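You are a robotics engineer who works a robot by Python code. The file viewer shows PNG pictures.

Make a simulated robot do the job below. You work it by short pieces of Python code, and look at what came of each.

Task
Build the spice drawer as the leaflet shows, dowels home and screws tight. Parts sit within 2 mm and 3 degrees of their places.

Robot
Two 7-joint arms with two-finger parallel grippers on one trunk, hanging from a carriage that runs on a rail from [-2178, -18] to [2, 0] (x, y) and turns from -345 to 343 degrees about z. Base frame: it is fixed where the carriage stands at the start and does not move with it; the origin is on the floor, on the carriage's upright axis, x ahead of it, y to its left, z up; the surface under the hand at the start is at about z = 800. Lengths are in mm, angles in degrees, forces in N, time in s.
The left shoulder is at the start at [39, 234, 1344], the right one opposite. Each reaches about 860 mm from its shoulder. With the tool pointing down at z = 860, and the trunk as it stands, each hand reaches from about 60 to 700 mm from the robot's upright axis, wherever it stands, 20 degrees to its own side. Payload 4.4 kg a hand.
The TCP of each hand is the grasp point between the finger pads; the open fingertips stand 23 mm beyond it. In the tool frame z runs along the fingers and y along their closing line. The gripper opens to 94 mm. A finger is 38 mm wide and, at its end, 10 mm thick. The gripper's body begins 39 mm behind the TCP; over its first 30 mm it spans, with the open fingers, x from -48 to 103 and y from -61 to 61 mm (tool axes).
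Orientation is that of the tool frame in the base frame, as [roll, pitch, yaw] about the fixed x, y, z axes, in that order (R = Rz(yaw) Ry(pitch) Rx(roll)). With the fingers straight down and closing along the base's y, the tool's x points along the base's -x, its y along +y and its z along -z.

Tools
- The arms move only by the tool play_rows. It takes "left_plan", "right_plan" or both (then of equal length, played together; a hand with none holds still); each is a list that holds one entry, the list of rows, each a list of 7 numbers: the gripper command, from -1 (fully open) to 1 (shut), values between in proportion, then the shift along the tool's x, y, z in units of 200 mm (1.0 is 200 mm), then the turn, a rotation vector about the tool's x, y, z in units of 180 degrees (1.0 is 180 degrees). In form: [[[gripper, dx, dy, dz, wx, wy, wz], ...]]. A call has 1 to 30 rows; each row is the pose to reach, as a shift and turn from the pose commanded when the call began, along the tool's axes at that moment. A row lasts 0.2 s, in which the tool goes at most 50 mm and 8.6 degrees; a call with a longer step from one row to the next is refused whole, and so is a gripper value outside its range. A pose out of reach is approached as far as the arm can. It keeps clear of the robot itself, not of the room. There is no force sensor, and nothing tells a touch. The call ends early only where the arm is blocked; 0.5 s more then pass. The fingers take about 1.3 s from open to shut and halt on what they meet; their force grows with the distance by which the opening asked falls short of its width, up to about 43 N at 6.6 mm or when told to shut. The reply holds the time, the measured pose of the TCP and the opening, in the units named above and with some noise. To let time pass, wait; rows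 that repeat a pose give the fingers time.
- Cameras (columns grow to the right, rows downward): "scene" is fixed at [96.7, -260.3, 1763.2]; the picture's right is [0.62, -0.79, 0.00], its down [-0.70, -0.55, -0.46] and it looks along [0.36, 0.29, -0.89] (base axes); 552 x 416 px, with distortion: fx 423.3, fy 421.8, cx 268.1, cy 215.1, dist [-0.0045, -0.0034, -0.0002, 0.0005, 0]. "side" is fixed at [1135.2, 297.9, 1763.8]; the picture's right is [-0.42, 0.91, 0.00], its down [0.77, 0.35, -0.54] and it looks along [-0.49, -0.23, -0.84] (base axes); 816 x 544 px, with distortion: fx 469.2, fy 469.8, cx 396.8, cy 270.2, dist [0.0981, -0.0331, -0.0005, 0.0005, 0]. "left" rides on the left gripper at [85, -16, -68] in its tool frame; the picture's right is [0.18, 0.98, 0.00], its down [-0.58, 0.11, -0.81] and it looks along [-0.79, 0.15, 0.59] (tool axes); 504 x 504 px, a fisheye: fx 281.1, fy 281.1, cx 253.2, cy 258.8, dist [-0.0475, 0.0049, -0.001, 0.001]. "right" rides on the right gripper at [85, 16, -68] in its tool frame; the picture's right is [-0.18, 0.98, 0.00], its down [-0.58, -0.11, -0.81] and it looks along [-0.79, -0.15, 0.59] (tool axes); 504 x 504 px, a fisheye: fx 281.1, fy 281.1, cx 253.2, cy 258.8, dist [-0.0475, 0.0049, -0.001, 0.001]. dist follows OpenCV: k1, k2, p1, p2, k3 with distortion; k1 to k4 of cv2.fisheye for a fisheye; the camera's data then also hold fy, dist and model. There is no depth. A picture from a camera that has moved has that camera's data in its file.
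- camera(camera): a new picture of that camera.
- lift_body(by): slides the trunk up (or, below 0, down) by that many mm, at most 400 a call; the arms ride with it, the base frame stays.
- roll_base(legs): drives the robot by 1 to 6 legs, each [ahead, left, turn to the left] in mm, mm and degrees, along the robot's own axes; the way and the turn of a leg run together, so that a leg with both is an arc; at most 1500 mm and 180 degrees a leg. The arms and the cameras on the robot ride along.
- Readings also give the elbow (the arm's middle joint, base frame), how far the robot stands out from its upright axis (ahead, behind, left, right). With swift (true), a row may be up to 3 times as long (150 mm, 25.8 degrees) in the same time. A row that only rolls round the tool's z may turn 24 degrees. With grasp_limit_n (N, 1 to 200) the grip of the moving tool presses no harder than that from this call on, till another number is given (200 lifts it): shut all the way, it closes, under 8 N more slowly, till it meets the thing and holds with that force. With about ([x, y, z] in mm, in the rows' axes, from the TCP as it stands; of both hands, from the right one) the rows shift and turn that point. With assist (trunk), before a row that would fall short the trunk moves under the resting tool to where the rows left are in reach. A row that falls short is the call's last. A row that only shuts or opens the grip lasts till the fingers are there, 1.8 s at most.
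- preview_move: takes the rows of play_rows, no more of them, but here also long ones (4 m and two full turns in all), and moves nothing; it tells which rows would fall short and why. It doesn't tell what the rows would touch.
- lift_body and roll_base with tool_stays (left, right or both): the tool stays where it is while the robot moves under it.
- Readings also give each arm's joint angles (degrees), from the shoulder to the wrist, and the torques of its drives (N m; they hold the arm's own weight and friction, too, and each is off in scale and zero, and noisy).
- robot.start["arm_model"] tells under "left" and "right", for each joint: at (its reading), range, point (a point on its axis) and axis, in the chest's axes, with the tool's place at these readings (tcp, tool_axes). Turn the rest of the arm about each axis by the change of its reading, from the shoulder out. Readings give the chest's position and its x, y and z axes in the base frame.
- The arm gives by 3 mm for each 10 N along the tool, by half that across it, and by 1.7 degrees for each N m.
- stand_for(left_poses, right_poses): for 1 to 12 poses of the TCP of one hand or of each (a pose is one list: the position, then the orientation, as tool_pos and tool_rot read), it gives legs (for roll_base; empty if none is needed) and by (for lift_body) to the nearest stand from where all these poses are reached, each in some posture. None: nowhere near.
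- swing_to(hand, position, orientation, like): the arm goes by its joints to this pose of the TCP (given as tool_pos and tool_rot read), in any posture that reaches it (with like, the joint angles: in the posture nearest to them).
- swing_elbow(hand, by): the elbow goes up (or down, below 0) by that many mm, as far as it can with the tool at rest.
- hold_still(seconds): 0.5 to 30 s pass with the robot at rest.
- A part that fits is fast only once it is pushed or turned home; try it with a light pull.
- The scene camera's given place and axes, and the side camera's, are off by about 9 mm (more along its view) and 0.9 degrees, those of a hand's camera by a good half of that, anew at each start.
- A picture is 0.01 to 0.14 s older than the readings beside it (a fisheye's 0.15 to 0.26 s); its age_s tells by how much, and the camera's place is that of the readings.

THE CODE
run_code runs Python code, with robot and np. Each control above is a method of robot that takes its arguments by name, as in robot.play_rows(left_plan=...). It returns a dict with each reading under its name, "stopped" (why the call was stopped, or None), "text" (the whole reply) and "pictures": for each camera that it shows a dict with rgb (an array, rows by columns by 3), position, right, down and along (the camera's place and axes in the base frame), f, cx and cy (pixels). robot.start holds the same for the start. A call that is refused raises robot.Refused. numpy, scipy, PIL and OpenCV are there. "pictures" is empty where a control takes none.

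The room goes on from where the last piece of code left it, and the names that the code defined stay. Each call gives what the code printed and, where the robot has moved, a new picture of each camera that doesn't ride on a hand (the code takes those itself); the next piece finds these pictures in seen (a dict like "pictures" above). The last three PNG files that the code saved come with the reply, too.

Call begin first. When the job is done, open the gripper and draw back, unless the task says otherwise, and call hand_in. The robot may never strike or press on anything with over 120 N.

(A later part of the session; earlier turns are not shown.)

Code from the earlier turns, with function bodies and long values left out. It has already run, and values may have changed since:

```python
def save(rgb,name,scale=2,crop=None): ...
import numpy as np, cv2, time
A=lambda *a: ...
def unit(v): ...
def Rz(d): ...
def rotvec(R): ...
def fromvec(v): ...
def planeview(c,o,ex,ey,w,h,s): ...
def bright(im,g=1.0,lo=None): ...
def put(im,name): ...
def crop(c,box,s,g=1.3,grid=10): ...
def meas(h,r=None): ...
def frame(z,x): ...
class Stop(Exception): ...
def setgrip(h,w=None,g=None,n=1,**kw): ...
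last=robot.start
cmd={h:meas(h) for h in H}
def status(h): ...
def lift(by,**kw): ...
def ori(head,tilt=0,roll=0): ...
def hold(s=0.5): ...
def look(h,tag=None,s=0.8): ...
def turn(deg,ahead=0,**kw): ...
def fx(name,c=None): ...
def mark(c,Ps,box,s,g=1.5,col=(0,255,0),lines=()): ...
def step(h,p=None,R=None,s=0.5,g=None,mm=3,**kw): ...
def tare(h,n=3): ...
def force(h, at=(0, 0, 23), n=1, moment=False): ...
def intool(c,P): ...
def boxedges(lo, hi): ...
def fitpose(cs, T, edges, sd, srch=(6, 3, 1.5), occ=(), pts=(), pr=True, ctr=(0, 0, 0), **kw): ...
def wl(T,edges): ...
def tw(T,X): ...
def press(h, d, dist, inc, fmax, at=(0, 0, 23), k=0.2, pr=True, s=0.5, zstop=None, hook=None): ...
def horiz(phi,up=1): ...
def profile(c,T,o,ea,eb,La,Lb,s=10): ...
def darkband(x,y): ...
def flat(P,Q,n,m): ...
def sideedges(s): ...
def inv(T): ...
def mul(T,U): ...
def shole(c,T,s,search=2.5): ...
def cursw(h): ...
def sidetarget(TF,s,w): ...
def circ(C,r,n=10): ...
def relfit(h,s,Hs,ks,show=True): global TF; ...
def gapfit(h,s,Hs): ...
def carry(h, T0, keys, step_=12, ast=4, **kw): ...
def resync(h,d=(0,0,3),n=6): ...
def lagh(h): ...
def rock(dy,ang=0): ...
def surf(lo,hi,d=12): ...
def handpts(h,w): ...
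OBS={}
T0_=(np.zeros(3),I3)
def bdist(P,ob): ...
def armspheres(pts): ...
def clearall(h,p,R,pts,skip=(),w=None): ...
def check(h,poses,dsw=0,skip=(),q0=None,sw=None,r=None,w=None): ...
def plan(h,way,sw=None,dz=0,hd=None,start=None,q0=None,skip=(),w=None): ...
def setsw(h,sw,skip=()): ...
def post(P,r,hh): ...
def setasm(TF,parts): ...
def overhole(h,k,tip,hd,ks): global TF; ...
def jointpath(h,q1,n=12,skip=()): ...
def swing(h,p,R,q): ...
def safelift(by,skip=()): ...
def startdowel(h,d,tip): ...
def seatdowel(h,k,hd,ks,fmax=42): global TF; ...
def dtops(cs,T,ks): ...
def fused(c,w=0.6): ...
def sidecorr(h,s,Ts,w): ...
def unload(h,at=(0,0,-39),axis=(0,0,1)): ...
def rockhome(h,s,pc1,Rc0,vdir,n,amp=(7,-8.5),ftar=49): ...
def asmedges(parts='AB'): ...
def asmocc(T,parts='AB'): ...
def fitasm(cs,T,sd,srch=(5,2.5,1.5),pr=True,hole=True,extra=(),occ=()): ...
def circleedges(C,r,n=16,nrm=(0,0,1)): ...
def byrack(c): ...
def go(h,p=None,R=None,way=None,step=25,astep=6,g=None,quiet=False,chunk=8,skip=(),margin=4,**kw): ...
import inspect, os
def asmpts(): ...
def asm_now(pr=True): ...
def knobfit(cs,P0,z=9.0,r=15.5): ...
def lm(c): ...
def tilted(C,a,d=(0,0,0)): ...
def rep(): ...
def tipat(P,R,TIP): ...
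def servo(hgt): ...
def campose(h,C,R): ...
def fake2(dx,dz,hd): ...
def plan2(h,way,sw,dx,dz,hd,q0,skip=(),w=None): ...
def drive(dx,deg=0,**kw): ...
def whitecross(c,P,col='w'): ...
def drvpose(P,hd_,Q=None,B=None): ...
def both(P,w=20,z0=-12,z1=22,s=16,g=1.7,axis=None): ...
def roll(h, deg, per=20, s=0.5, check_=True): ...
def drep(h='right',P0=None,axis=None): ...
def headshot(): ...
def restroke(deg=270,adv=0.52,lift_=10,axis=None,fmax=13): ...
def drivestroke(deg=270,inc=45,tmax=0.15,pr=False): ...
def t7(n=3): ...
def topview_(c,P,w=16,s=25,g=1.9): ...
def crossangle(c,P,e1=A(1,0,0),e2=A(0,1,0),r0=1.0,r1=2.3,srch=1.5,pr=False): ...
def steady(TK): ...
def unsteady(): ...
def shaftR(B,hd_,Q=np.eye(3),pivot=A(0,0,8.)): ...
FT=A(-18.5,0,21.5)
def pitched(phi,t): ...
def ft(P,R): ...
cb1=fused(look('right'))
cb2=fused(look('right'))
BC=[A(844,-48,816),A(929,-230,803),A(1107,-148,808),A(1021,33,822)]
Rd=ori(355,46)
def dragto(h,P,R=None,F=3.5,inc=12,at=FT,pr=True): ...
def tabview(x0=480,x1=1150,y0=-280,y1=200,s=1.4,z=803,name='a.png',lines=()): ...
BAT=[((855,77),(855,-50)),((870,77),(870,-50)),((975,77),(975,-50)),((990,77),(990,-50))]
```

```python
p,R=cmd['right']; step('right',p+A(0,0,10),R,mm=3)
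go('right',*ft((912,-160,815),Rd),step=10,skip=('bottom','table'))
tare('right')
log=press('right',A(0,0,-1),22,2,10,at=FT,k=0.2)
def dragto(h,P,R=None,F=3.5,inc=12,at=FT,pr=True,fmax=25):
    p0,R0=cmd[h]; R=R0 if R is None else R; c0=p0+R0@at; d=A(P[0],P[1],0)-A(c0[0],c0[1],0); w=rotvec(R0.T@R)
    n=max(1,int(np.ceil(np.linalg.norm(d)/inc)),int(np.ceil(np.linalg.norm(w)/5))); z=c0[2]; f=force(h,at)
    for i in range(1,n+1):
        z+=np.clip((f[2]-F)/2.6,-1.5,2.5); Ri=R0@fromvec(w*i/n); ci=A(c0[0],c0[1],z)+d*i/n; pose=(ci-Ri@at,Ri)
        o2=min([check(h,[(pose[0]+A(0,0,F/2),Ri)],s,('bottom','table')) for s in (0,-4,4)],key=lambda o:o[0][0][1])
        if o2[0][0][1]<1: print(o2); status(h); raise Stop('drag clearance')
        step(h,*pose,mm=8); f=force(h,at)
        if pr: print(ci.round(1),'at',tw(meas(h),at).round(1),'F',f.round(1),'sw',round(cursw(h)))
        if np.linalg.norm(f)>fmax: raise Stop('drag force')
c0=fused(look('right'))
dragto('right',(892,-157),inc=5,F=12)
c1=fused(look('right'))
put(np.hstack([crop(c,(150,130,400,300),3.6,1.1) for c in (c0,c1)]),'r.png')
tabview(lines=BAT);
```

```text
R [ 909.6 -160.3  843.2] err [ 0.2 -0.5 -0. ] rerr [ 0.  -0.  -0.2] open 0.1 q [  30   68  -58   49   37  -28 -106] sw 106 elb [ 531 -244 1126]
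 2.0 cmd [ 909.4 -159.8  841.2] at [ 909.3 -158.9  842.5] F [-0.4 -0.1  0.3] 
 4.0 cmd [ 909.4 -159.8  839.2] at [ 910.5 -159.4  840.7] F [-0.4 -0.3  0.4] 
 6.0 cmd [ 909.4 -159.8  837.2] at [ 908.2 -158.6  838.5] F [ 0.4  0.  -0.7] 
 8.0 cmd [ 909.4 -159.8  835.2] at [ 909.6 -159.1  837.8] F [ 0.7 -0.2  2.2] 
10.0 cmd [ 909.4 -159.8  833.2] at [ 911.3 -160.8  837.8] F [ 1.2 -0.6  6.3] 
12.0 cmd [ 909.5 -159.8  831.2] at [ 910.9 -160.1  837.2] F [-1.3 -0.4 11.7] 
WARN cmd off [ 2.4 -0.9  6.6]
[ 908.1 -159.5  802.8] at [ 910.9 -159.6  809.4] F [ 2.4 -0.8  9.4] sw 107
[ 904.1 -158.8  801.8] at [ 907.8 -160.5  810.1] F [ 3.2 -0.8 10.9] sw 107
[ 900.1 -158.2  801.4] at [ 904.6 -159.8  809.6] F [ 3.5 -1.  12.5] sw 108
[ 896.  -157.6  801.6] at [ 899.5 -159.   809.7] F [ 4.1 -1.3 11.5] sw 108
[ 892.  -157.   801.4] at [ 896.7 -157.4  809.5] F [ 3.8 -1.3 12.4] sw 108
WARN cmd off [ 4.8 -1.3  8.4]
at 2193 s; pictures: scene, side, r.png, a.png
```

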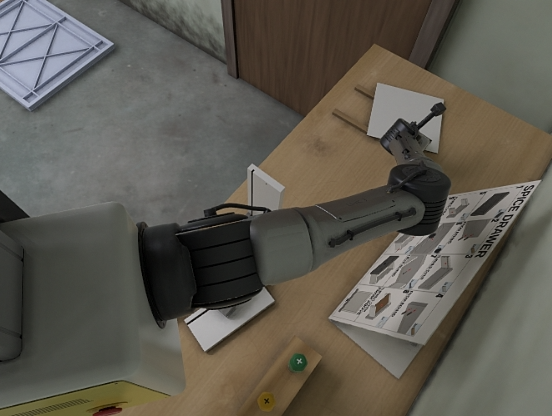

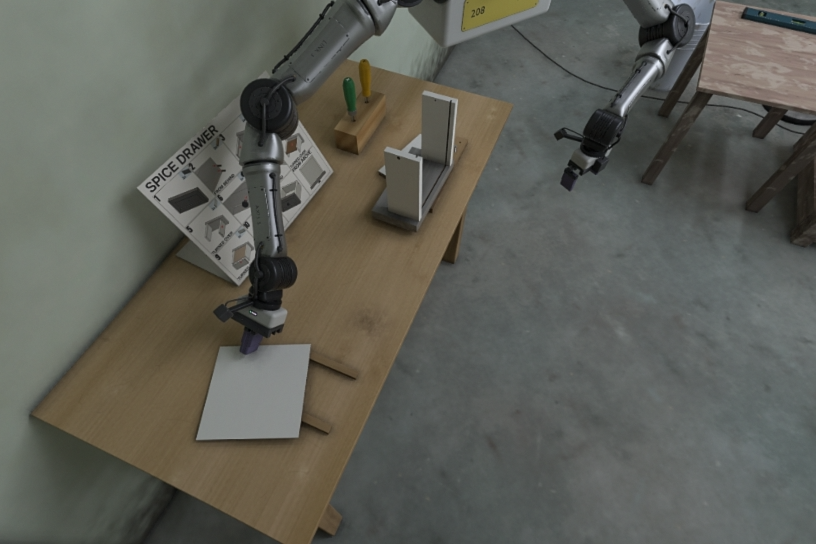

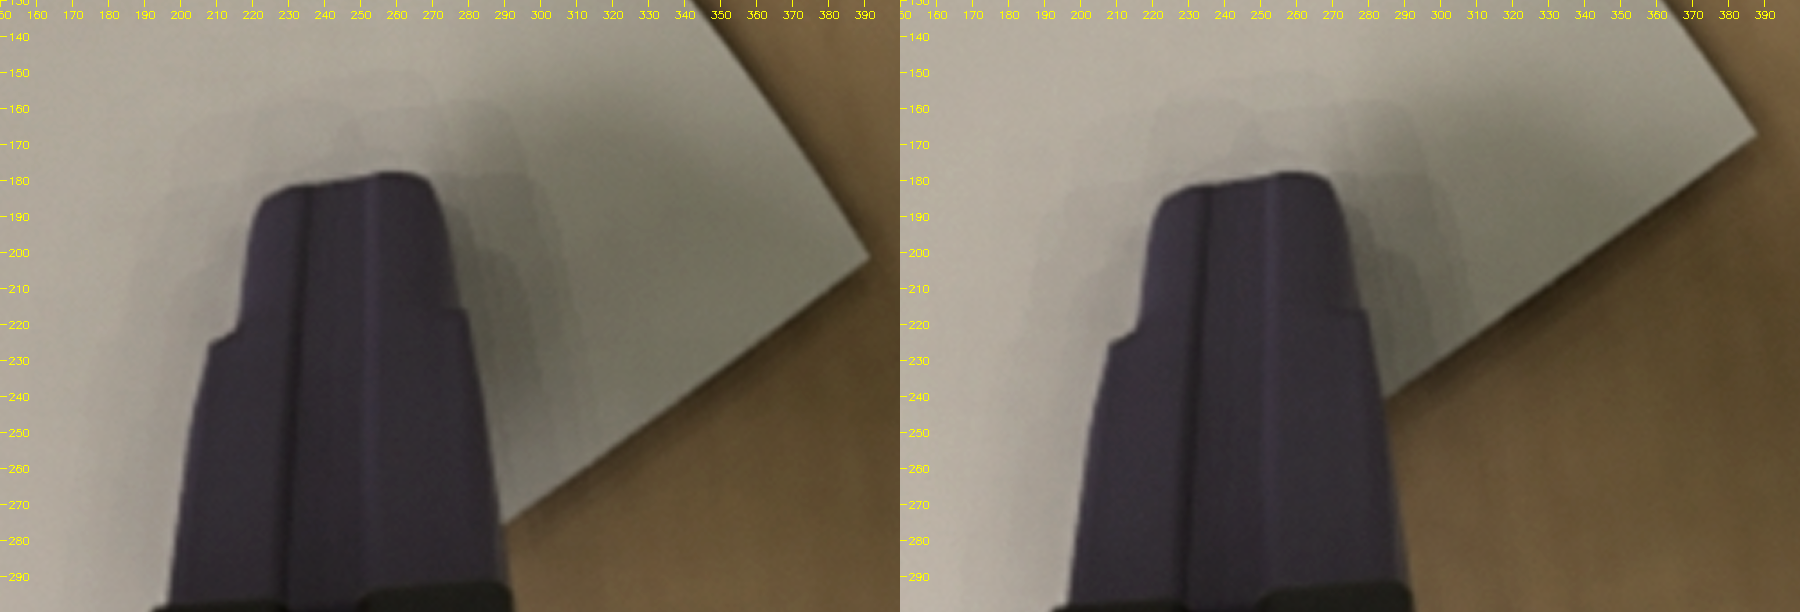

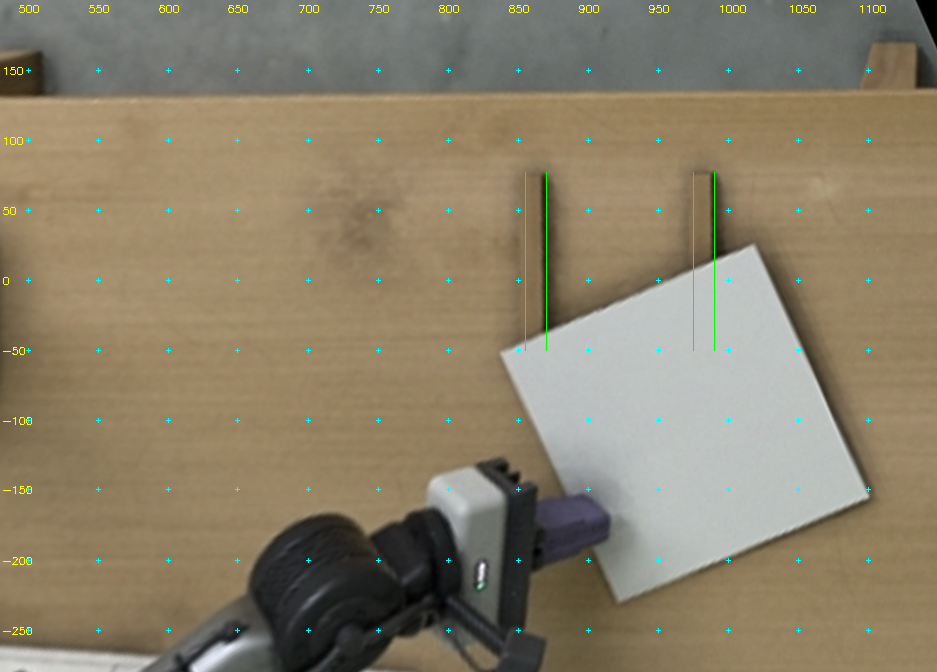

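```python
unload('right',at=FT)
p,R=cmd['right']; go('right',p+A(0,0,40),R,step=10,skip=('bottom','table'))
resync('right',n=4)
def scoopR(phi,dip): 
    a=np.radians(phi); d=np.radians(dip); z=A(np.cos(a)*np.cos(d),np.sin(a)*np.cos(d),-np.sin(d)); return frame(z,A(np.sin(a),-np.cos(a),0))
Rq=scoopR(0,46); print(Rq.round(2))
setsw('right',100)
go('right',A(850,-80,890),Rd,step=15)
go('right',A(815,-55,865),Rq,step=15)
setgrip('right',22)
c=fused(look('right')); save(c['rgb'],'r.png',2)
```

```text
unloaded [-0.8 -0.2  1.1] err [0.4 0.7 1.8]
R [ 893.6 -157.1  878.8] err [-0.   0.1  0.7] rerr [0.  0.2 0. ] open 0.1 q [ 27  74 -57  62  34 -33 -99] sw 109 elb [ 528 -275 1160]
resync [ 0.    0.89  0.57  0.04  0.13 -0.06] [0.39 0.19 0.31]
[[ 0.   -0.72  0.69]
 [-1.   -0.    0.  ]
 [ 0.   -0.69 -0.72]]
sw 109 -> 101
R [848.8 -78.6 890.1] err [-1.2  1.4  0.1] rerr [ 0.   0.1 -0.1] open 0.1 q [ 18  71 -40  76  25 -50 -96] sw 96 elb [ 519 -279 1137]
R [814.3 -56.4 864.5] err [-0.7 -1.4 -0.5] rerr [-0.1 -0.3  0.1] open 0.1 q [  3  59 -13  81  18 -54 -21] sw 77 elb [ 481 -281 1069]
R [814.3 -56.4 864.5] err [-0.7 -1.4 -0.5] rerr [-0.1 -0.3  0.1] open 22.0 q [  3  59 -13  81  18 -54 -21] sw 77 elb [ 481 -281 1069]
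at 2210 s; pictures: scene, side, r.png
```

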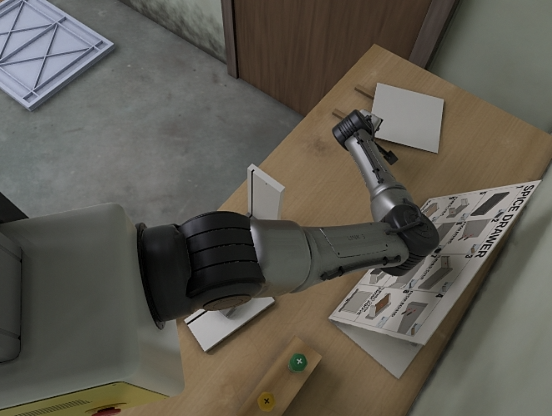

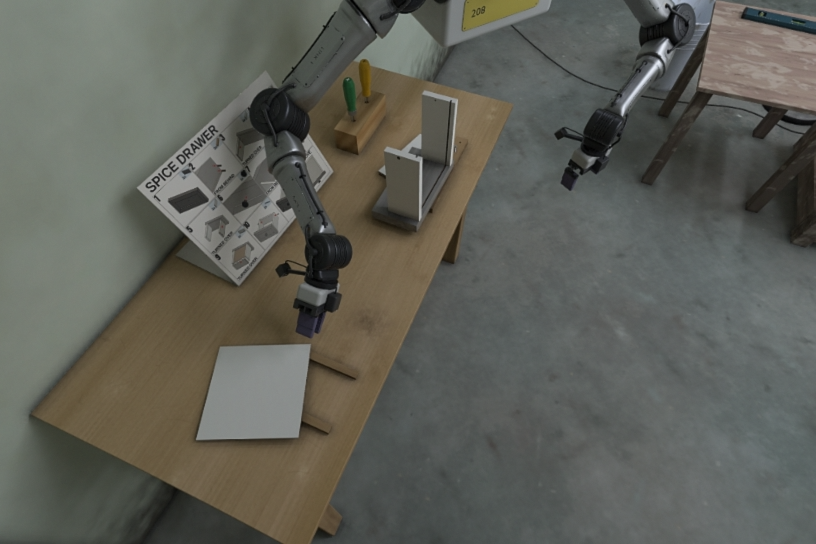

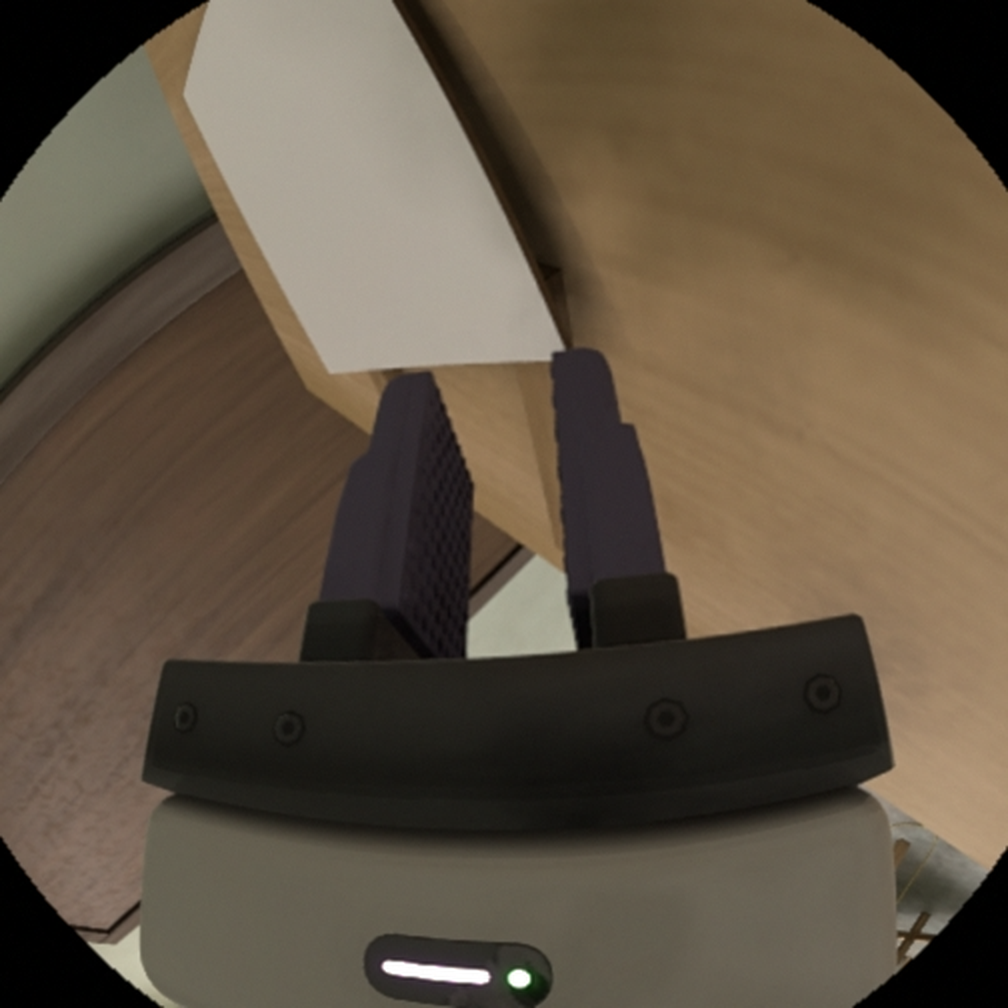

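```python
lift(50,tool_stays='right')
pv=[fused(look('right'))]
go('right',A(805,-30,850),Rq,step=15); pv.append(fused(look('right')))
go('right',A(810,-90,842),Rq,step=15); pv.append(fused(look('right')))
pv.append(c1)
# panel frame: x along the 201 edge, y along the 195 edge, z out of the white face
PLO=A(-100.5,-97.5,-3.); PHI=A(100.5,97.5,0.)
Cn,Cl,Cf,Cr=A(839,-50,815.5),A(922,-231,803),A(1101,-153,808),A(1018,29,821)
ex=unit(Cl-Cn+Cf-Cr); ey=unit(Cr-Cn+Cf-Cl); ez=unit(np.cross(ex,ey)); ey=np.cross(ez,ex)
TP=((Cn+Cl+Cf+Cr)/4,np.stack([ex,ey,ez],1)); print(ez)
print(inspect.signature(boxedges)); 
PE=[e for e in boxedges(PLO,PHI) if e[0][2]==0 and e[1][2]==0]
TP=fitpose(pv,TP,PE,(4,4,3,2,2,2),srch=(8,4,2,1.5))
cor=lambda T:[tw(T,(x,y,0)).round(1) for x,y in ((-100.5,-97.5),(100.5,-97.5),(100.5,97.5),(-100.5,97.5))]
print(cor(TP))
put(np.hstack([mark(c,[],(120,0,400,330),2.2,lines=wl(TP,boxedges(PLO,PHI))) for c in pv[:3]]),'r.png')
```

```text
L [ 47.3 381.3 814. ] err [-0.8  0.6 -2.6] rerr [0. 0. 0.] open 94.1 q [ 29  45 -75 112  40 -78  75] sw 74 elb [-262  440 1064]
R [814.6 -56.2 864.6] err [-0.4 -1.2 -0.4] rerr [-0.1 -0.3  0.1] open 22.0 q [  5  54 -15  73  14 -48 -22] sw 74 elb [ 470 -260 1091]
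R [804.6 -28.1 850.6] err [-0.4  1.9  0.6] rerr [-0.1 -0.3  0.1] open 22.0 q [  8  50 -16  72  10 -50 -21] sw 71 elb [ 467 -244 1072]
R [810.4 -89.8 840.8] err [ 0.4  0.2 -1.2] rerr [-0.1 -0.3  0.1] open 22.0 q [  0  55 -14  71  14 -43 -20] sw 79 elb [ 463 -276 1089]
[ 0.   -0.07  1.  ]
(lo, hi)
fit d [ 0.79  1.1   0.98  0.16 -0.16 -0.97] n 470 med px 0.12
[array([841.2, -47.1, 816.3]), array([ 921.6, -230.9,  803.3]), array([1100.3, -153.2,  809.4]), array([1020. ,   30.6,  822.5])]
at 2216 s; pictures: scene, side, r.png
```

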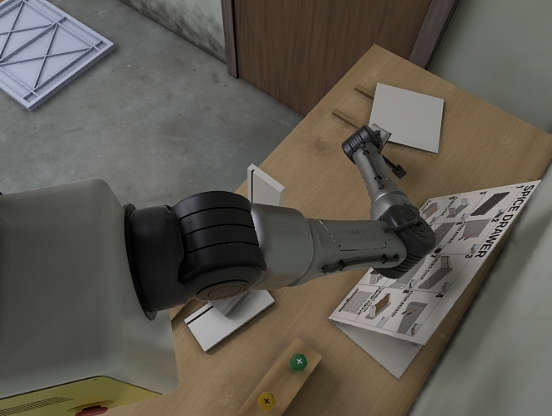

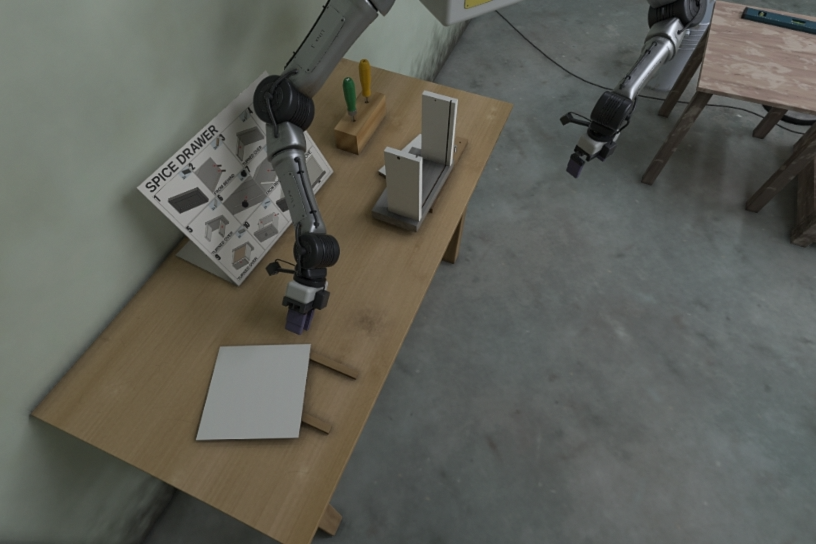

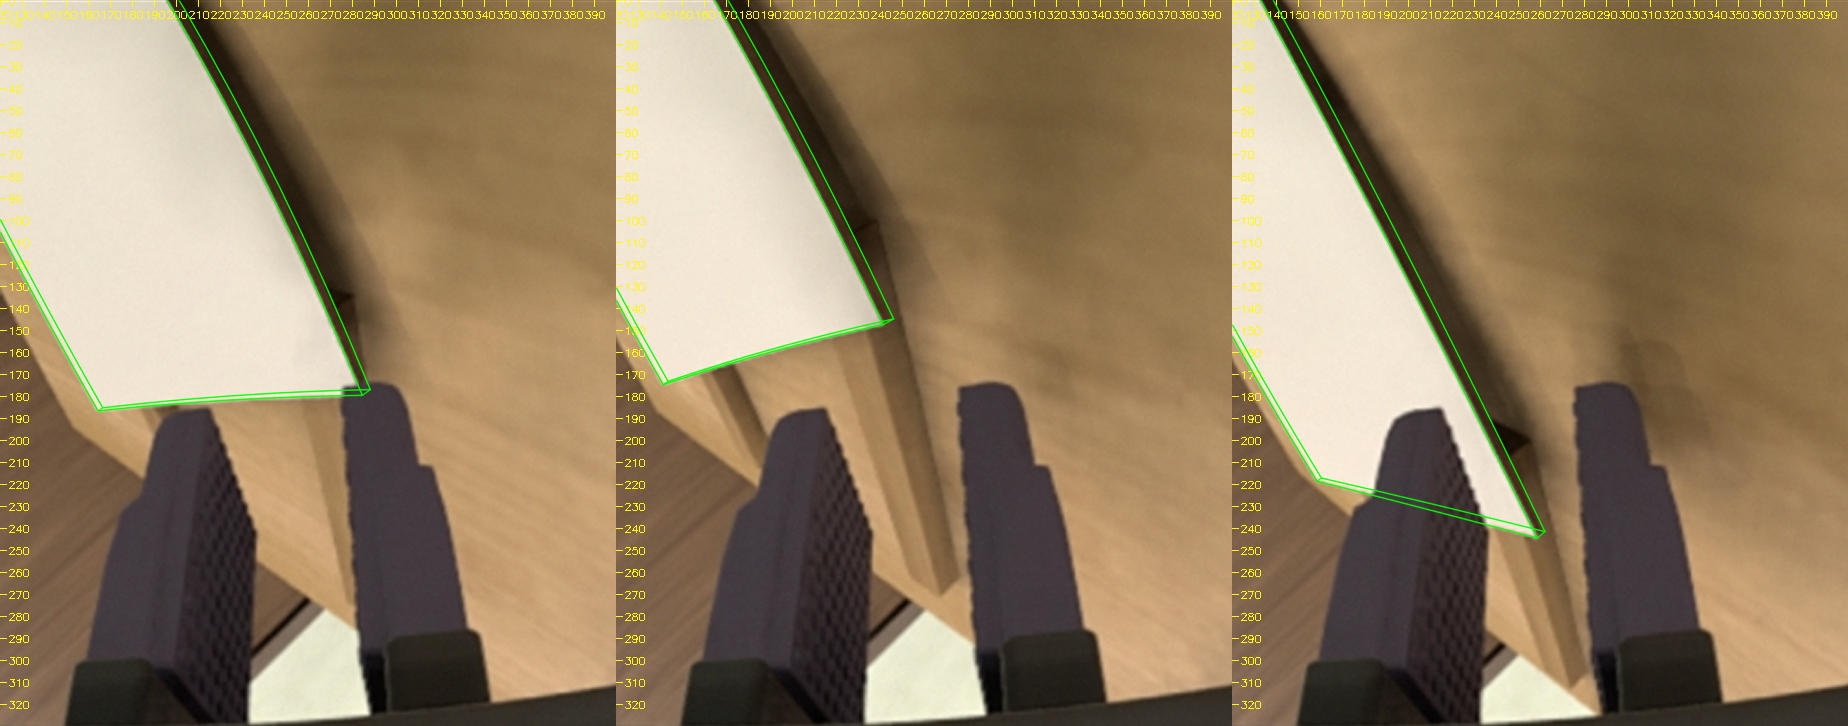

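```python
Cn=tw(TP,(-100.5,-97.5,-3)); print(Cn)
phi=-15; dip=44; Rq=scoopR(phi,dip); fw=A(np.cos(np.radians(phi)),np.sin(np.radians(phi)),0); lf=A(-fw[1],fw[0],0)
setgrip('right',19); W=last['right_opening']; AT=A(0,W/2,22.3)
def atpose(P,R,at): return A(P)-R@at,R
P0=A(Cn[0],Cn[1],0)-fw*8-lf*2
OBS['bottom']=(TP,PLO,PHI)
go('right',*atpose(P0-fw*6+A(0,0,826),Rq,AT),step=10,skip=('bottom','table'),margin=1)
go('right',*atpose(P0+A(0,0,813),Rq,AT),step=5,skip=('bottom','table'),margin=1)
tare('right')
log=press('right',A(0,0,-1),10,1,1.5,at=AT,k=0,hook=lambda:tw(cmd['right'],AT).round(1))
c=fused(look('right'))
put(mark(c,[tw(c['T'],AT)],(180,110,360,320),4.5,lines=wl(TP,boxedges(PLO,PHI))),'r.png')
```

```text
[841.25 -46.9  813.35]
R [810.5 -89.5 840.9] err [ 0.5  0.5 -1.1] rerr [-0.1 -0.3  0.1] open 19.0 q [  0  55 -14  71  14 -43 -20] sw 79 elb [ 463 -276 1089]
R [817.1 -42.6 848. ] err [-1.   0.2 -0.3] rerr [-0.1 -0.2  0.2] open 19.0 q [ 12  46 -14  67   2 -58 -12] sw 63 elb [ 463 -212 1056]
R [823.1 -43.8 834.6] err [-0.8  0.5 -0.7] rerr [-0.1 -0.2  0.4] open 19.0 q [ 13  45 -15  63   2 -55 -12] sw 63 elb [ 469 -202 1056]
 1.0 cmd [823.9 -44.3 834.3] at [823.7 -45.5 834.7] F [0.1 0.1 0.3] [833.  -46.8 812. ]
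 2.0 cmd [823.9 -44.3 833.3] at [824.2 -44.6 832.6] F [-0.2  0.1 -0.1] [833.  -46.8 811. ]
 3.0 cmd [823.9 -44.3 832.3] at [824.5 -44.5 832.2] F [ 1.  -0.  -0.7] [833.  -46.8 810. ]
 4.0 cmd [823.9 -44.3 831.3] at [823.9 -44.3 830. ] F [-0.  -0.2 -0.1] [833.  -46.8 809. ]
 5.0 cmd [823.9 -44.3 830.3] at [824.  -44.5 829.5] F [-0.1 -0.6  1.5] [833.  -46.8 808. ]
at 2227 s; pictures: scene, side, r.png
```

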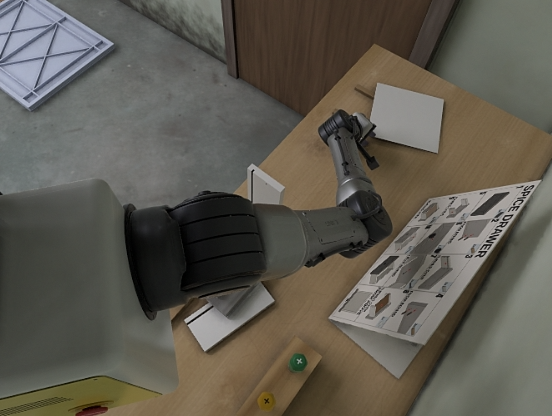

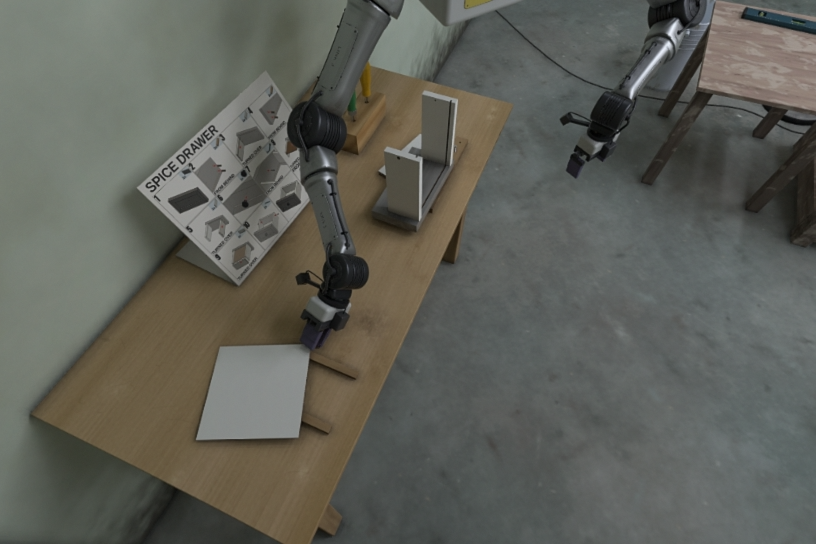

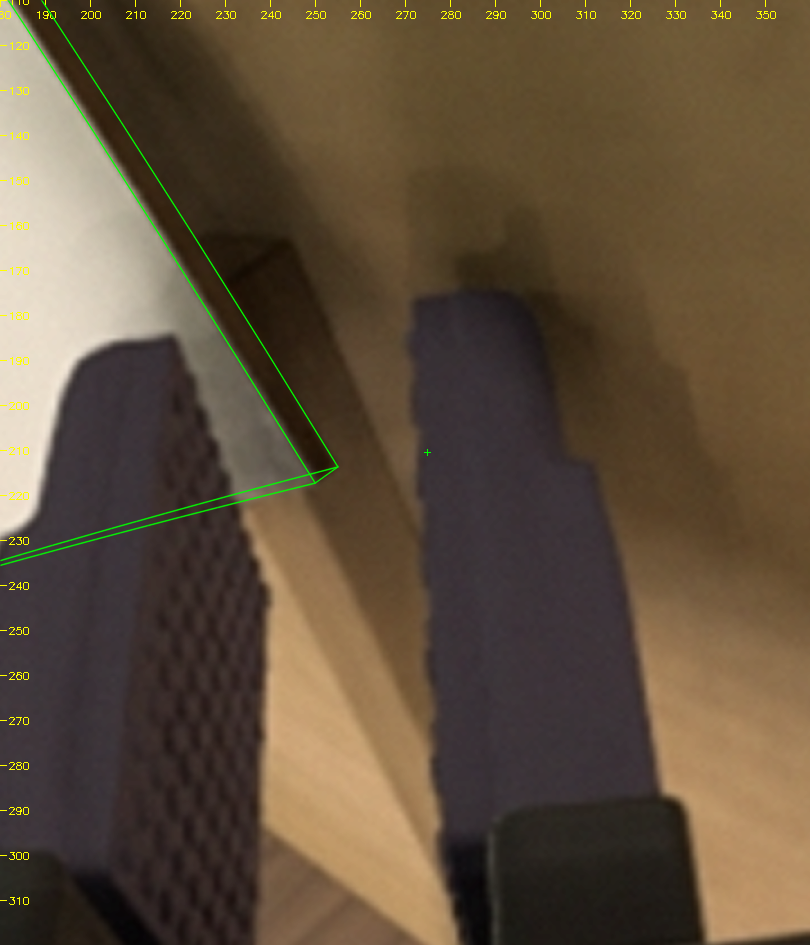

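```python
PA=tw(cmd['right'],AT)+A(0,0,0.7)
setgrip('right',14.5); W=last['right_opening']; AT=A(0,W/2,22.3)
step('right',*atpose(PA,Rq,AT))
ims=[]
for d in (6,11,14.3):
    step('right',*atpose(PA+fw*d,Rq,AT)); c=fused(look('right')); print(d,force('right',at=AT).round(1),intool(c,Cn).round(1))
    ims.append(mark(c,[],(200,150,320,270),4,lines=wl(TP,boxedges(PLO,PHI))[:0],g=1.8))
setgrip('right',g=1,grasp_limit_n=8); hold(0.5)
c=fused(look('right')); print(force('right',at=AT).round(1)); ims.append(mark(c,[],(200,150,320,270),4,g=1.8))
put(np.hstack(ims),'r.png')
```

```text
R [823.8 -44.5 829.3] err [-0.1 -0.2 -1. ] rerr [-0.1 -0.2 -0.1] open 15.0 q [ 14  44 -15  62   1 -55 -12] sw 62 elb [ 467 -199 1055]
6 [ 0.3 -0.2 -0.5] [-2.2  2.6 20.3]
11 [-0.3 -0.   0.5] [-2.3  6.5 17.2]
14.3 [ 0.7 -0.1 -0.4] [-2.5  8.9 14.1]
R [835.5 -46.9 829.9] err [-0.9  0.8  0.3] rerr [-0.1 -0.3  0. ] open 0.2 q [ 16  44 -15  58   2 -53 -13] sw 62 elb [ 472 -192 1054]
[-2.6  0.7  2.9]
at 2238 s; pictures: scene, side, r.png
```

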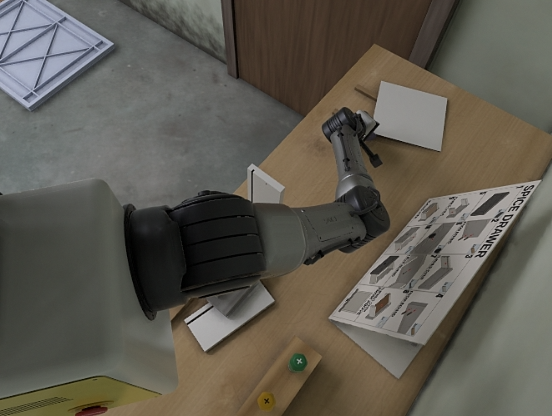

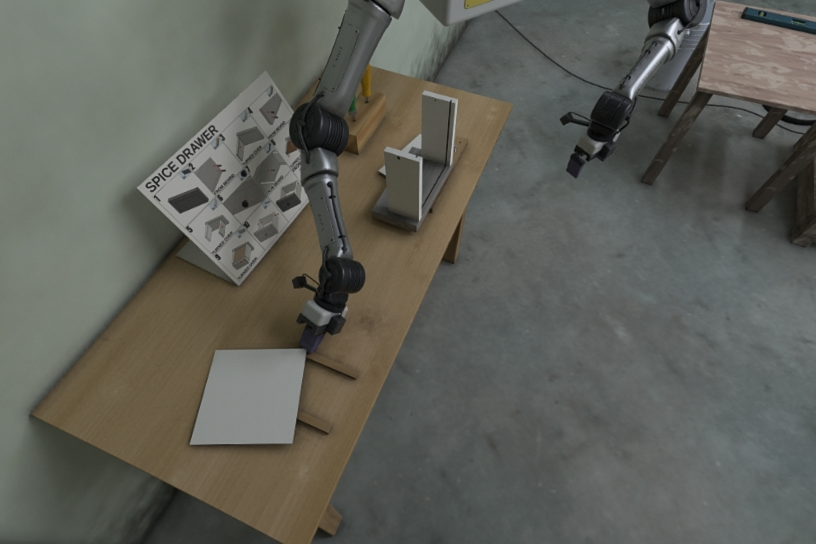

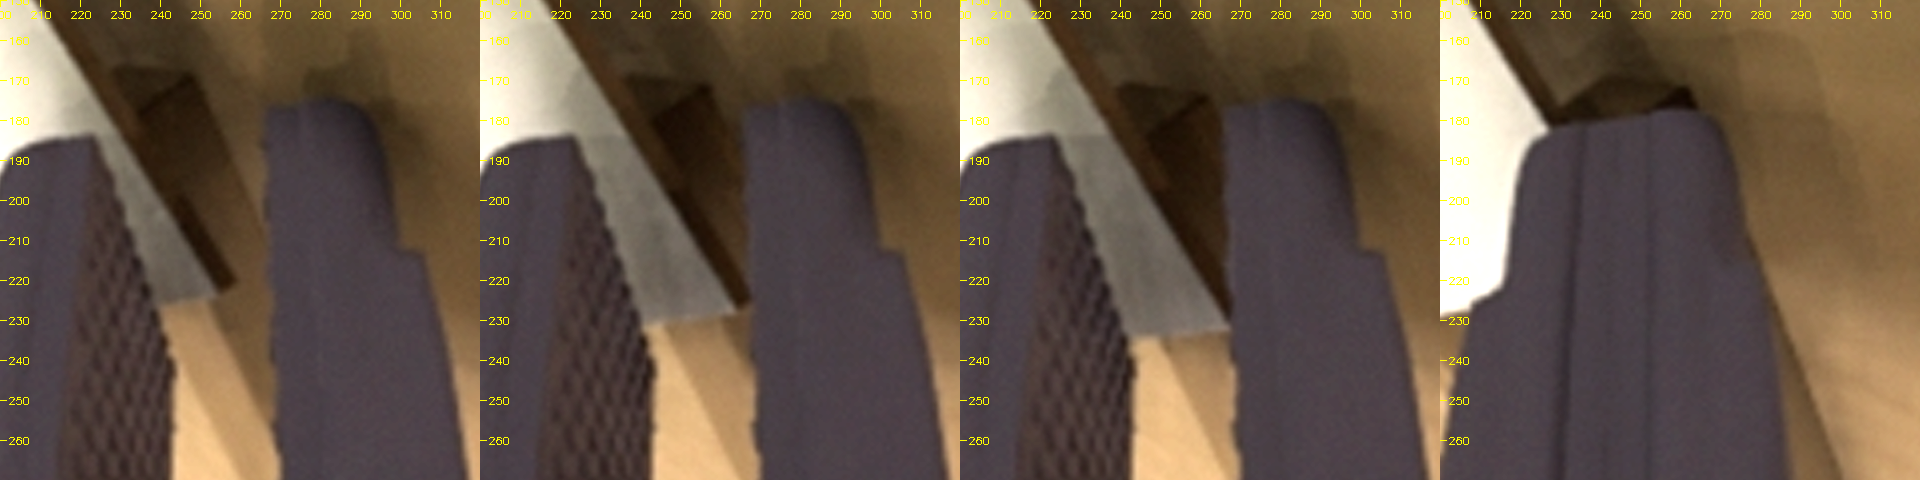

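```python
p,R=cmd['right']; step('right',p-fw*15+A(0,0,4),R); step('right',p-fw*20+A(0,0,25),R,mm=6)
pv=[fused(look('right'))]
go('right',A(815,-100,850),scoopR(0,46),step=15,skip=('bottom',)); pv.append(fused(look('right')))
TP=fitpose(pv+[fx('side')],(TP[0]+A(12,-8,0),TP[1]),PE,(10,10,3,2,2,4),srch=(14,8,4,2,1.5)); print(cor(TP)); OBS['bottom']=(TP,PLO,PHI)
put(np.hstack([mark(c,[],(60,0,400,330),2.2,lines=wl(TP,boxedges(PLO,PHI))) for c in pv]),'r.png')
tabview(lines=BAT+wl(TP,PE));
```

```text
R [ 815.  -100.   849.1] err [ 0.   0.  -0.9] rerr [ 0.  -0.2  0. ] open 0.2 q [ -1  56 -12  72  15 -43 -21] sw 80 elb [ 460 -281 1100]
fit d [ 0.72  4.38 -1.09  0.54  2.02 -0.68] n 473 med px 0.16
[array([854.8, -49.3, 820.3]), array([ 932.4, -233.8,  802.7]), array([1112.2, -158.3,  803.2]), array([1034.6,   26.3,  820.8])]
at 2244 s; pictures: scene, side, r.png, a.png
```

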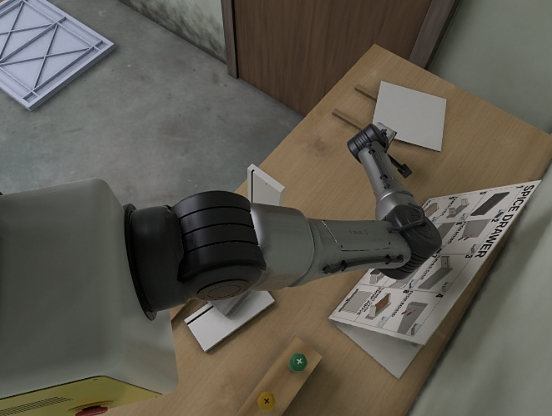

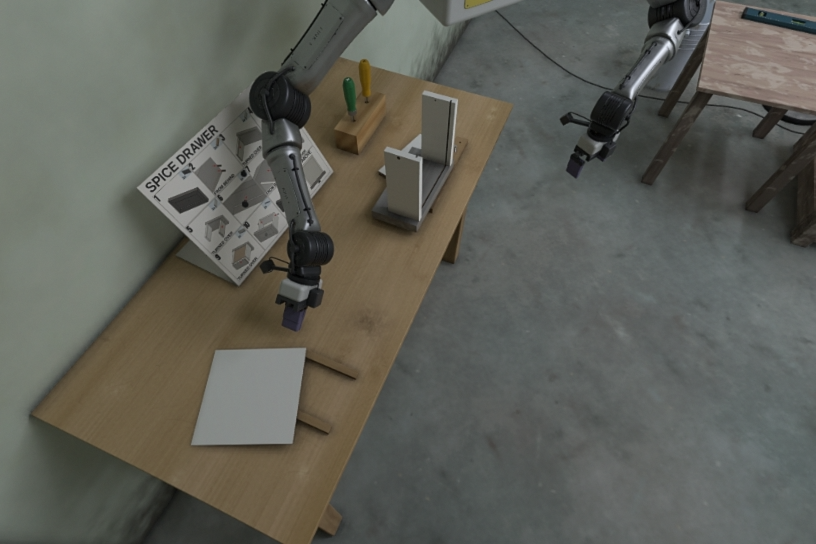

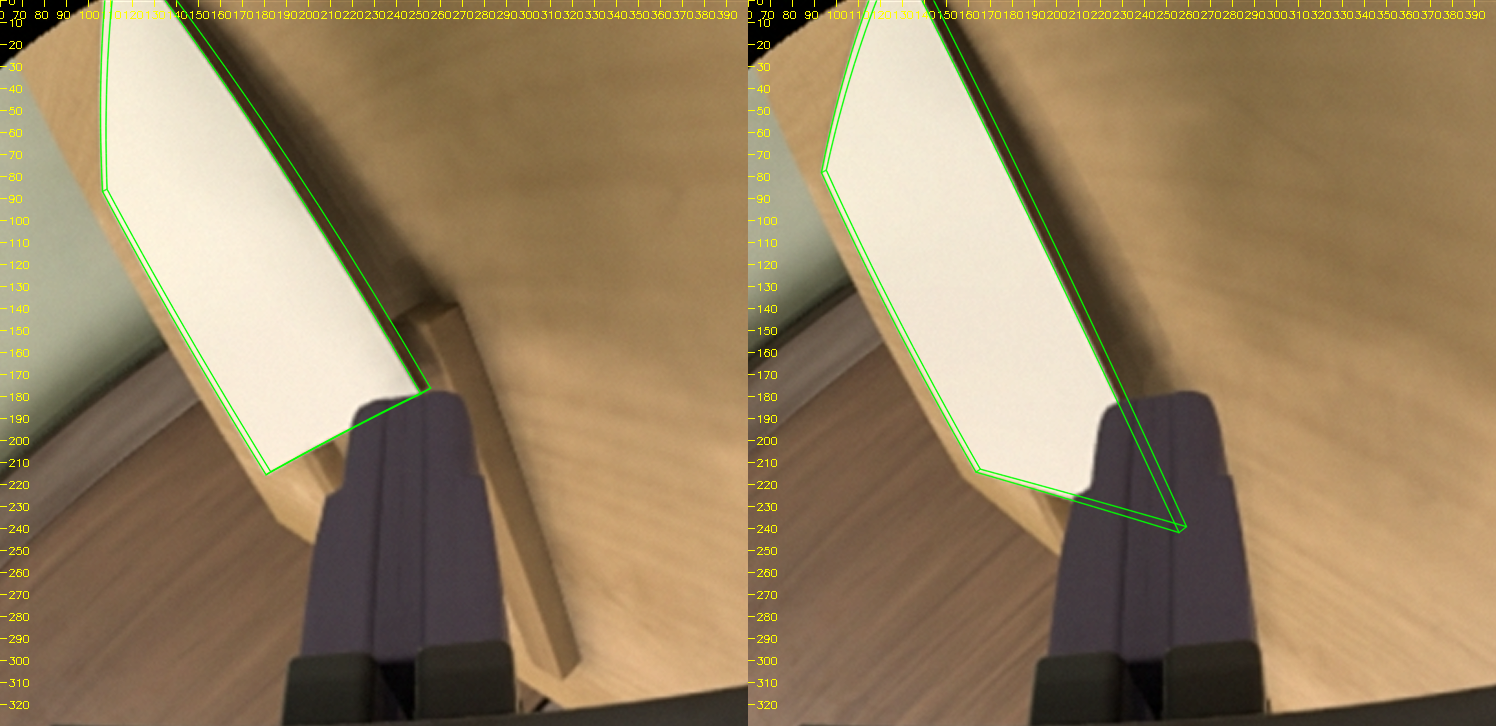

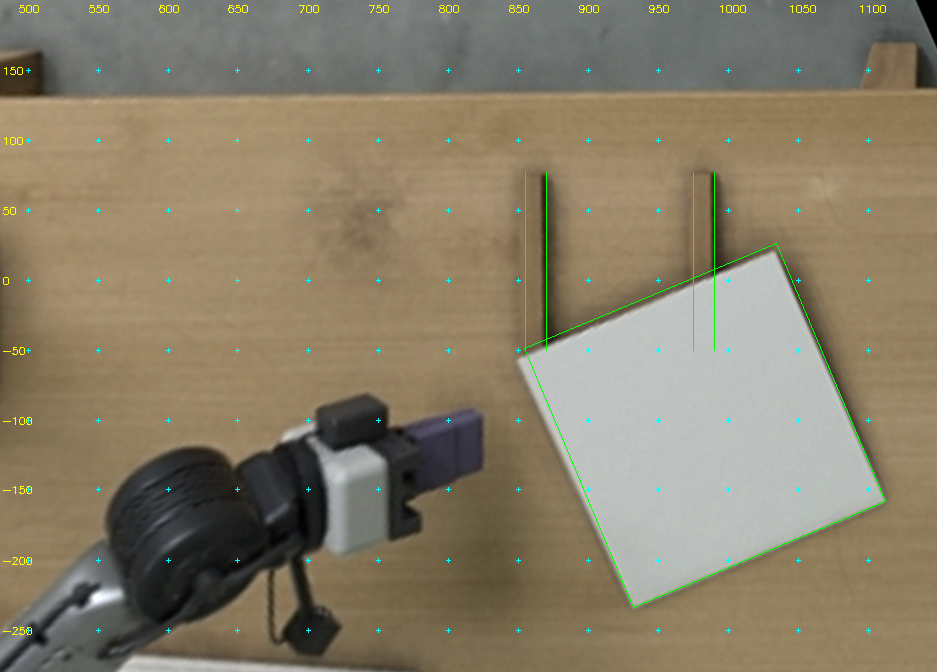

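```python
setgrip('right',94,grasp_limit_n=200); W=94.; AT=A(0,47,22.3)
OBS['bat1']=(T0_,A(854,-71,800),A(870,78,812)); OBS['bat2']=(T0_,A(974,-71,800),A(990,78,812))
Rq=scoopR(0,14)
go('right',A(815,-60,900),scoopR(0,35),step=15)
setsw('right',95)
go('right',*atpose((835,-10,850),Rq,AT),step=15)
go('right',*atpose((873,-12,824.5),Rq,AT),step=10,skip=('bottom','bat1'))
c=fused(look('right')); tare('right')
put(mark(c,[tw(c['T'],AT)],(100,0,504,400),2.4,lines=wl(TP,boxedges(PLO,PHI))),'r.png')
```

```text
R [820.1 -98.2 856.3] err [5.1 1.8 6.3] rerr [-0.  -0.9 -0.2] open 93.2 q [ -1  56 -12  72  15 -43 -21] sw 80 elb [ 468 -282 1095]
R [813.6 -59.5 899.8] err [-1.4  0.5 -0.2] rerr [ 0.2 -0.1 -0.1] open 93.8 q [ -1  54  -9  80   0 -49 -13] sw 73 elb [ 455 -279 1084]
sw 73 -> 93
R [824.4  -8.8 900.7] err [-0.3  1.2 -0.3] rerr [ 0.1 -0.2 -0. ] open 93.8 q [ 13  54 -34  72 -32 -54  20] sw 82 elb [ 483 -235 1088]
R [862.  -10.9 875.6] err [-0.7  1.1  0.1] rerr [-0.  -0.1  0. ] open 93.8 q [ 19  49 -35  57 -38 -44  25] sw 78 elb [ 483 -194 1076]
at 2254 s; pictures: scene, side, r.png
```

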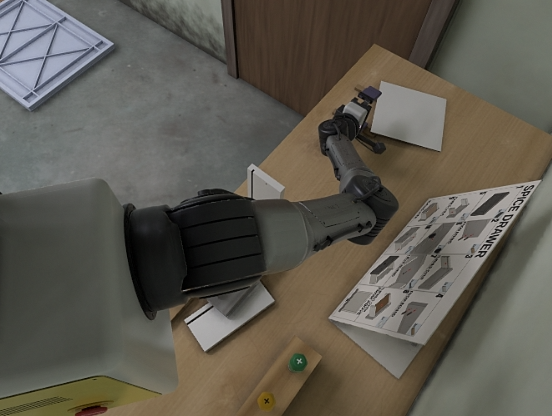

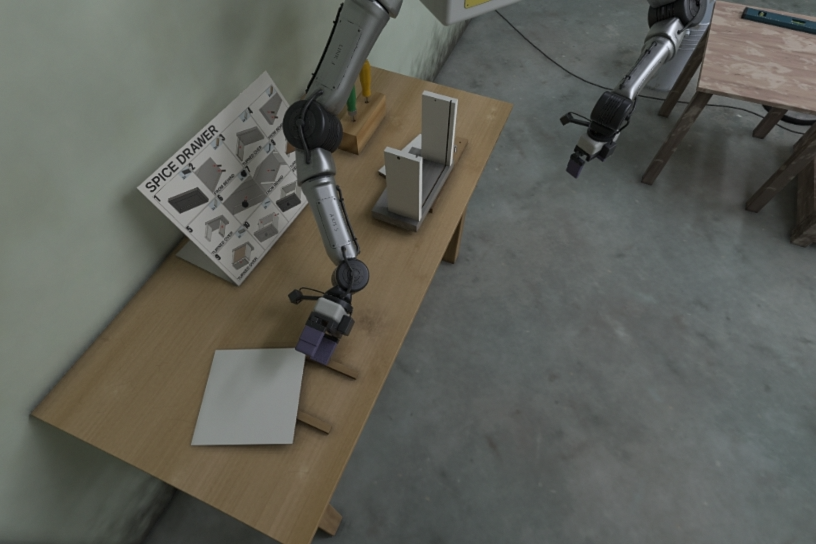

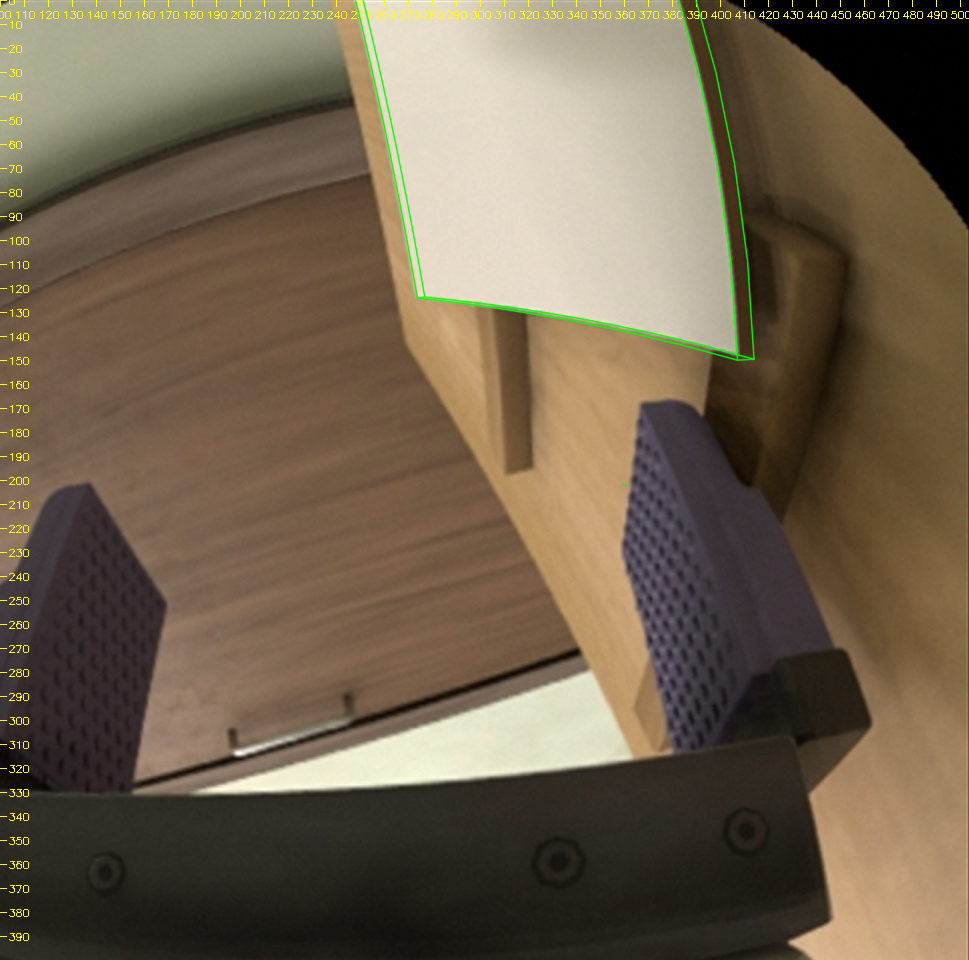

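```python
def fitP(T,cs_=None,sd=(8,8,3,2,2,5),srch=(12,6,3,1.5),pr=True):
    cs_=cs_ or [fused(look('right')),fx('side')]
    T=fitpose(cs_,T,PE,sd,srch=srch,pr=False)
    if pr: print(cor(T))
    return T,cs_
piv=A(982,-70,812)
for y in (-28,-38,-48,-58):
    y0=tw(cmd['right'],AT)[1]
    step('right',*atpose((873,y,824.5),Rq,AT),mm=3)
    ang=np.degrees((min(y0,-22.4)-y)/112); Q=Rz(ang); Tg=(piv+Q@(TP[0]-piv),Q@TP[1])
    TP,cs_=fitP(Tg); print(y,force('right',at=AT).round(1))
put(np.hstack([mark(cs_[0],[tw(cs_[0]['T'],AT)],(200,0,504,330),2.04,lines=wl(TP,boxedges(PLO,PHI)))[:672],tabview(x0=750,lines=BAT+wl(TP,PE),z=812,name=None)]),'r.png')
```

```text
[array([854.5, -55.3, 819.7]), array([ 939.1, -236.8,  802.2]), array([1115.9, -154.5,  803. ]), array([1031.3,   27. ,  820.5])]
-28 [ 0.9  0.3 -0.4]
[array([854.7, -66.5, 819.4]), array([ 952.5, -241.3,  802.3]), array([1122.7, -146.1,  803.2]), array([1025. ,   28.6,  820.3])]
-38 [ 1.4  0.2 -0.9]
[array([855.8, -76.9, 819.4]), array([ 965.5, -244.5,  802.7]), array([1128.7, -137.7,  804.1]), array([1019. ,   29.9,  820.8])]
-48 [ 1.9  0.4 -0.8]
[array([857.1, -87.7, 819.9]), array([ 979.3, -246.4,  802.9]), array([1133.9, -127.5,  803.6]), array([1011.7,   31.2,  820.7])]
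-58 [ 0.2  0.2 -0.3]
at 2264 s; pictures: scene, side, r.png
```

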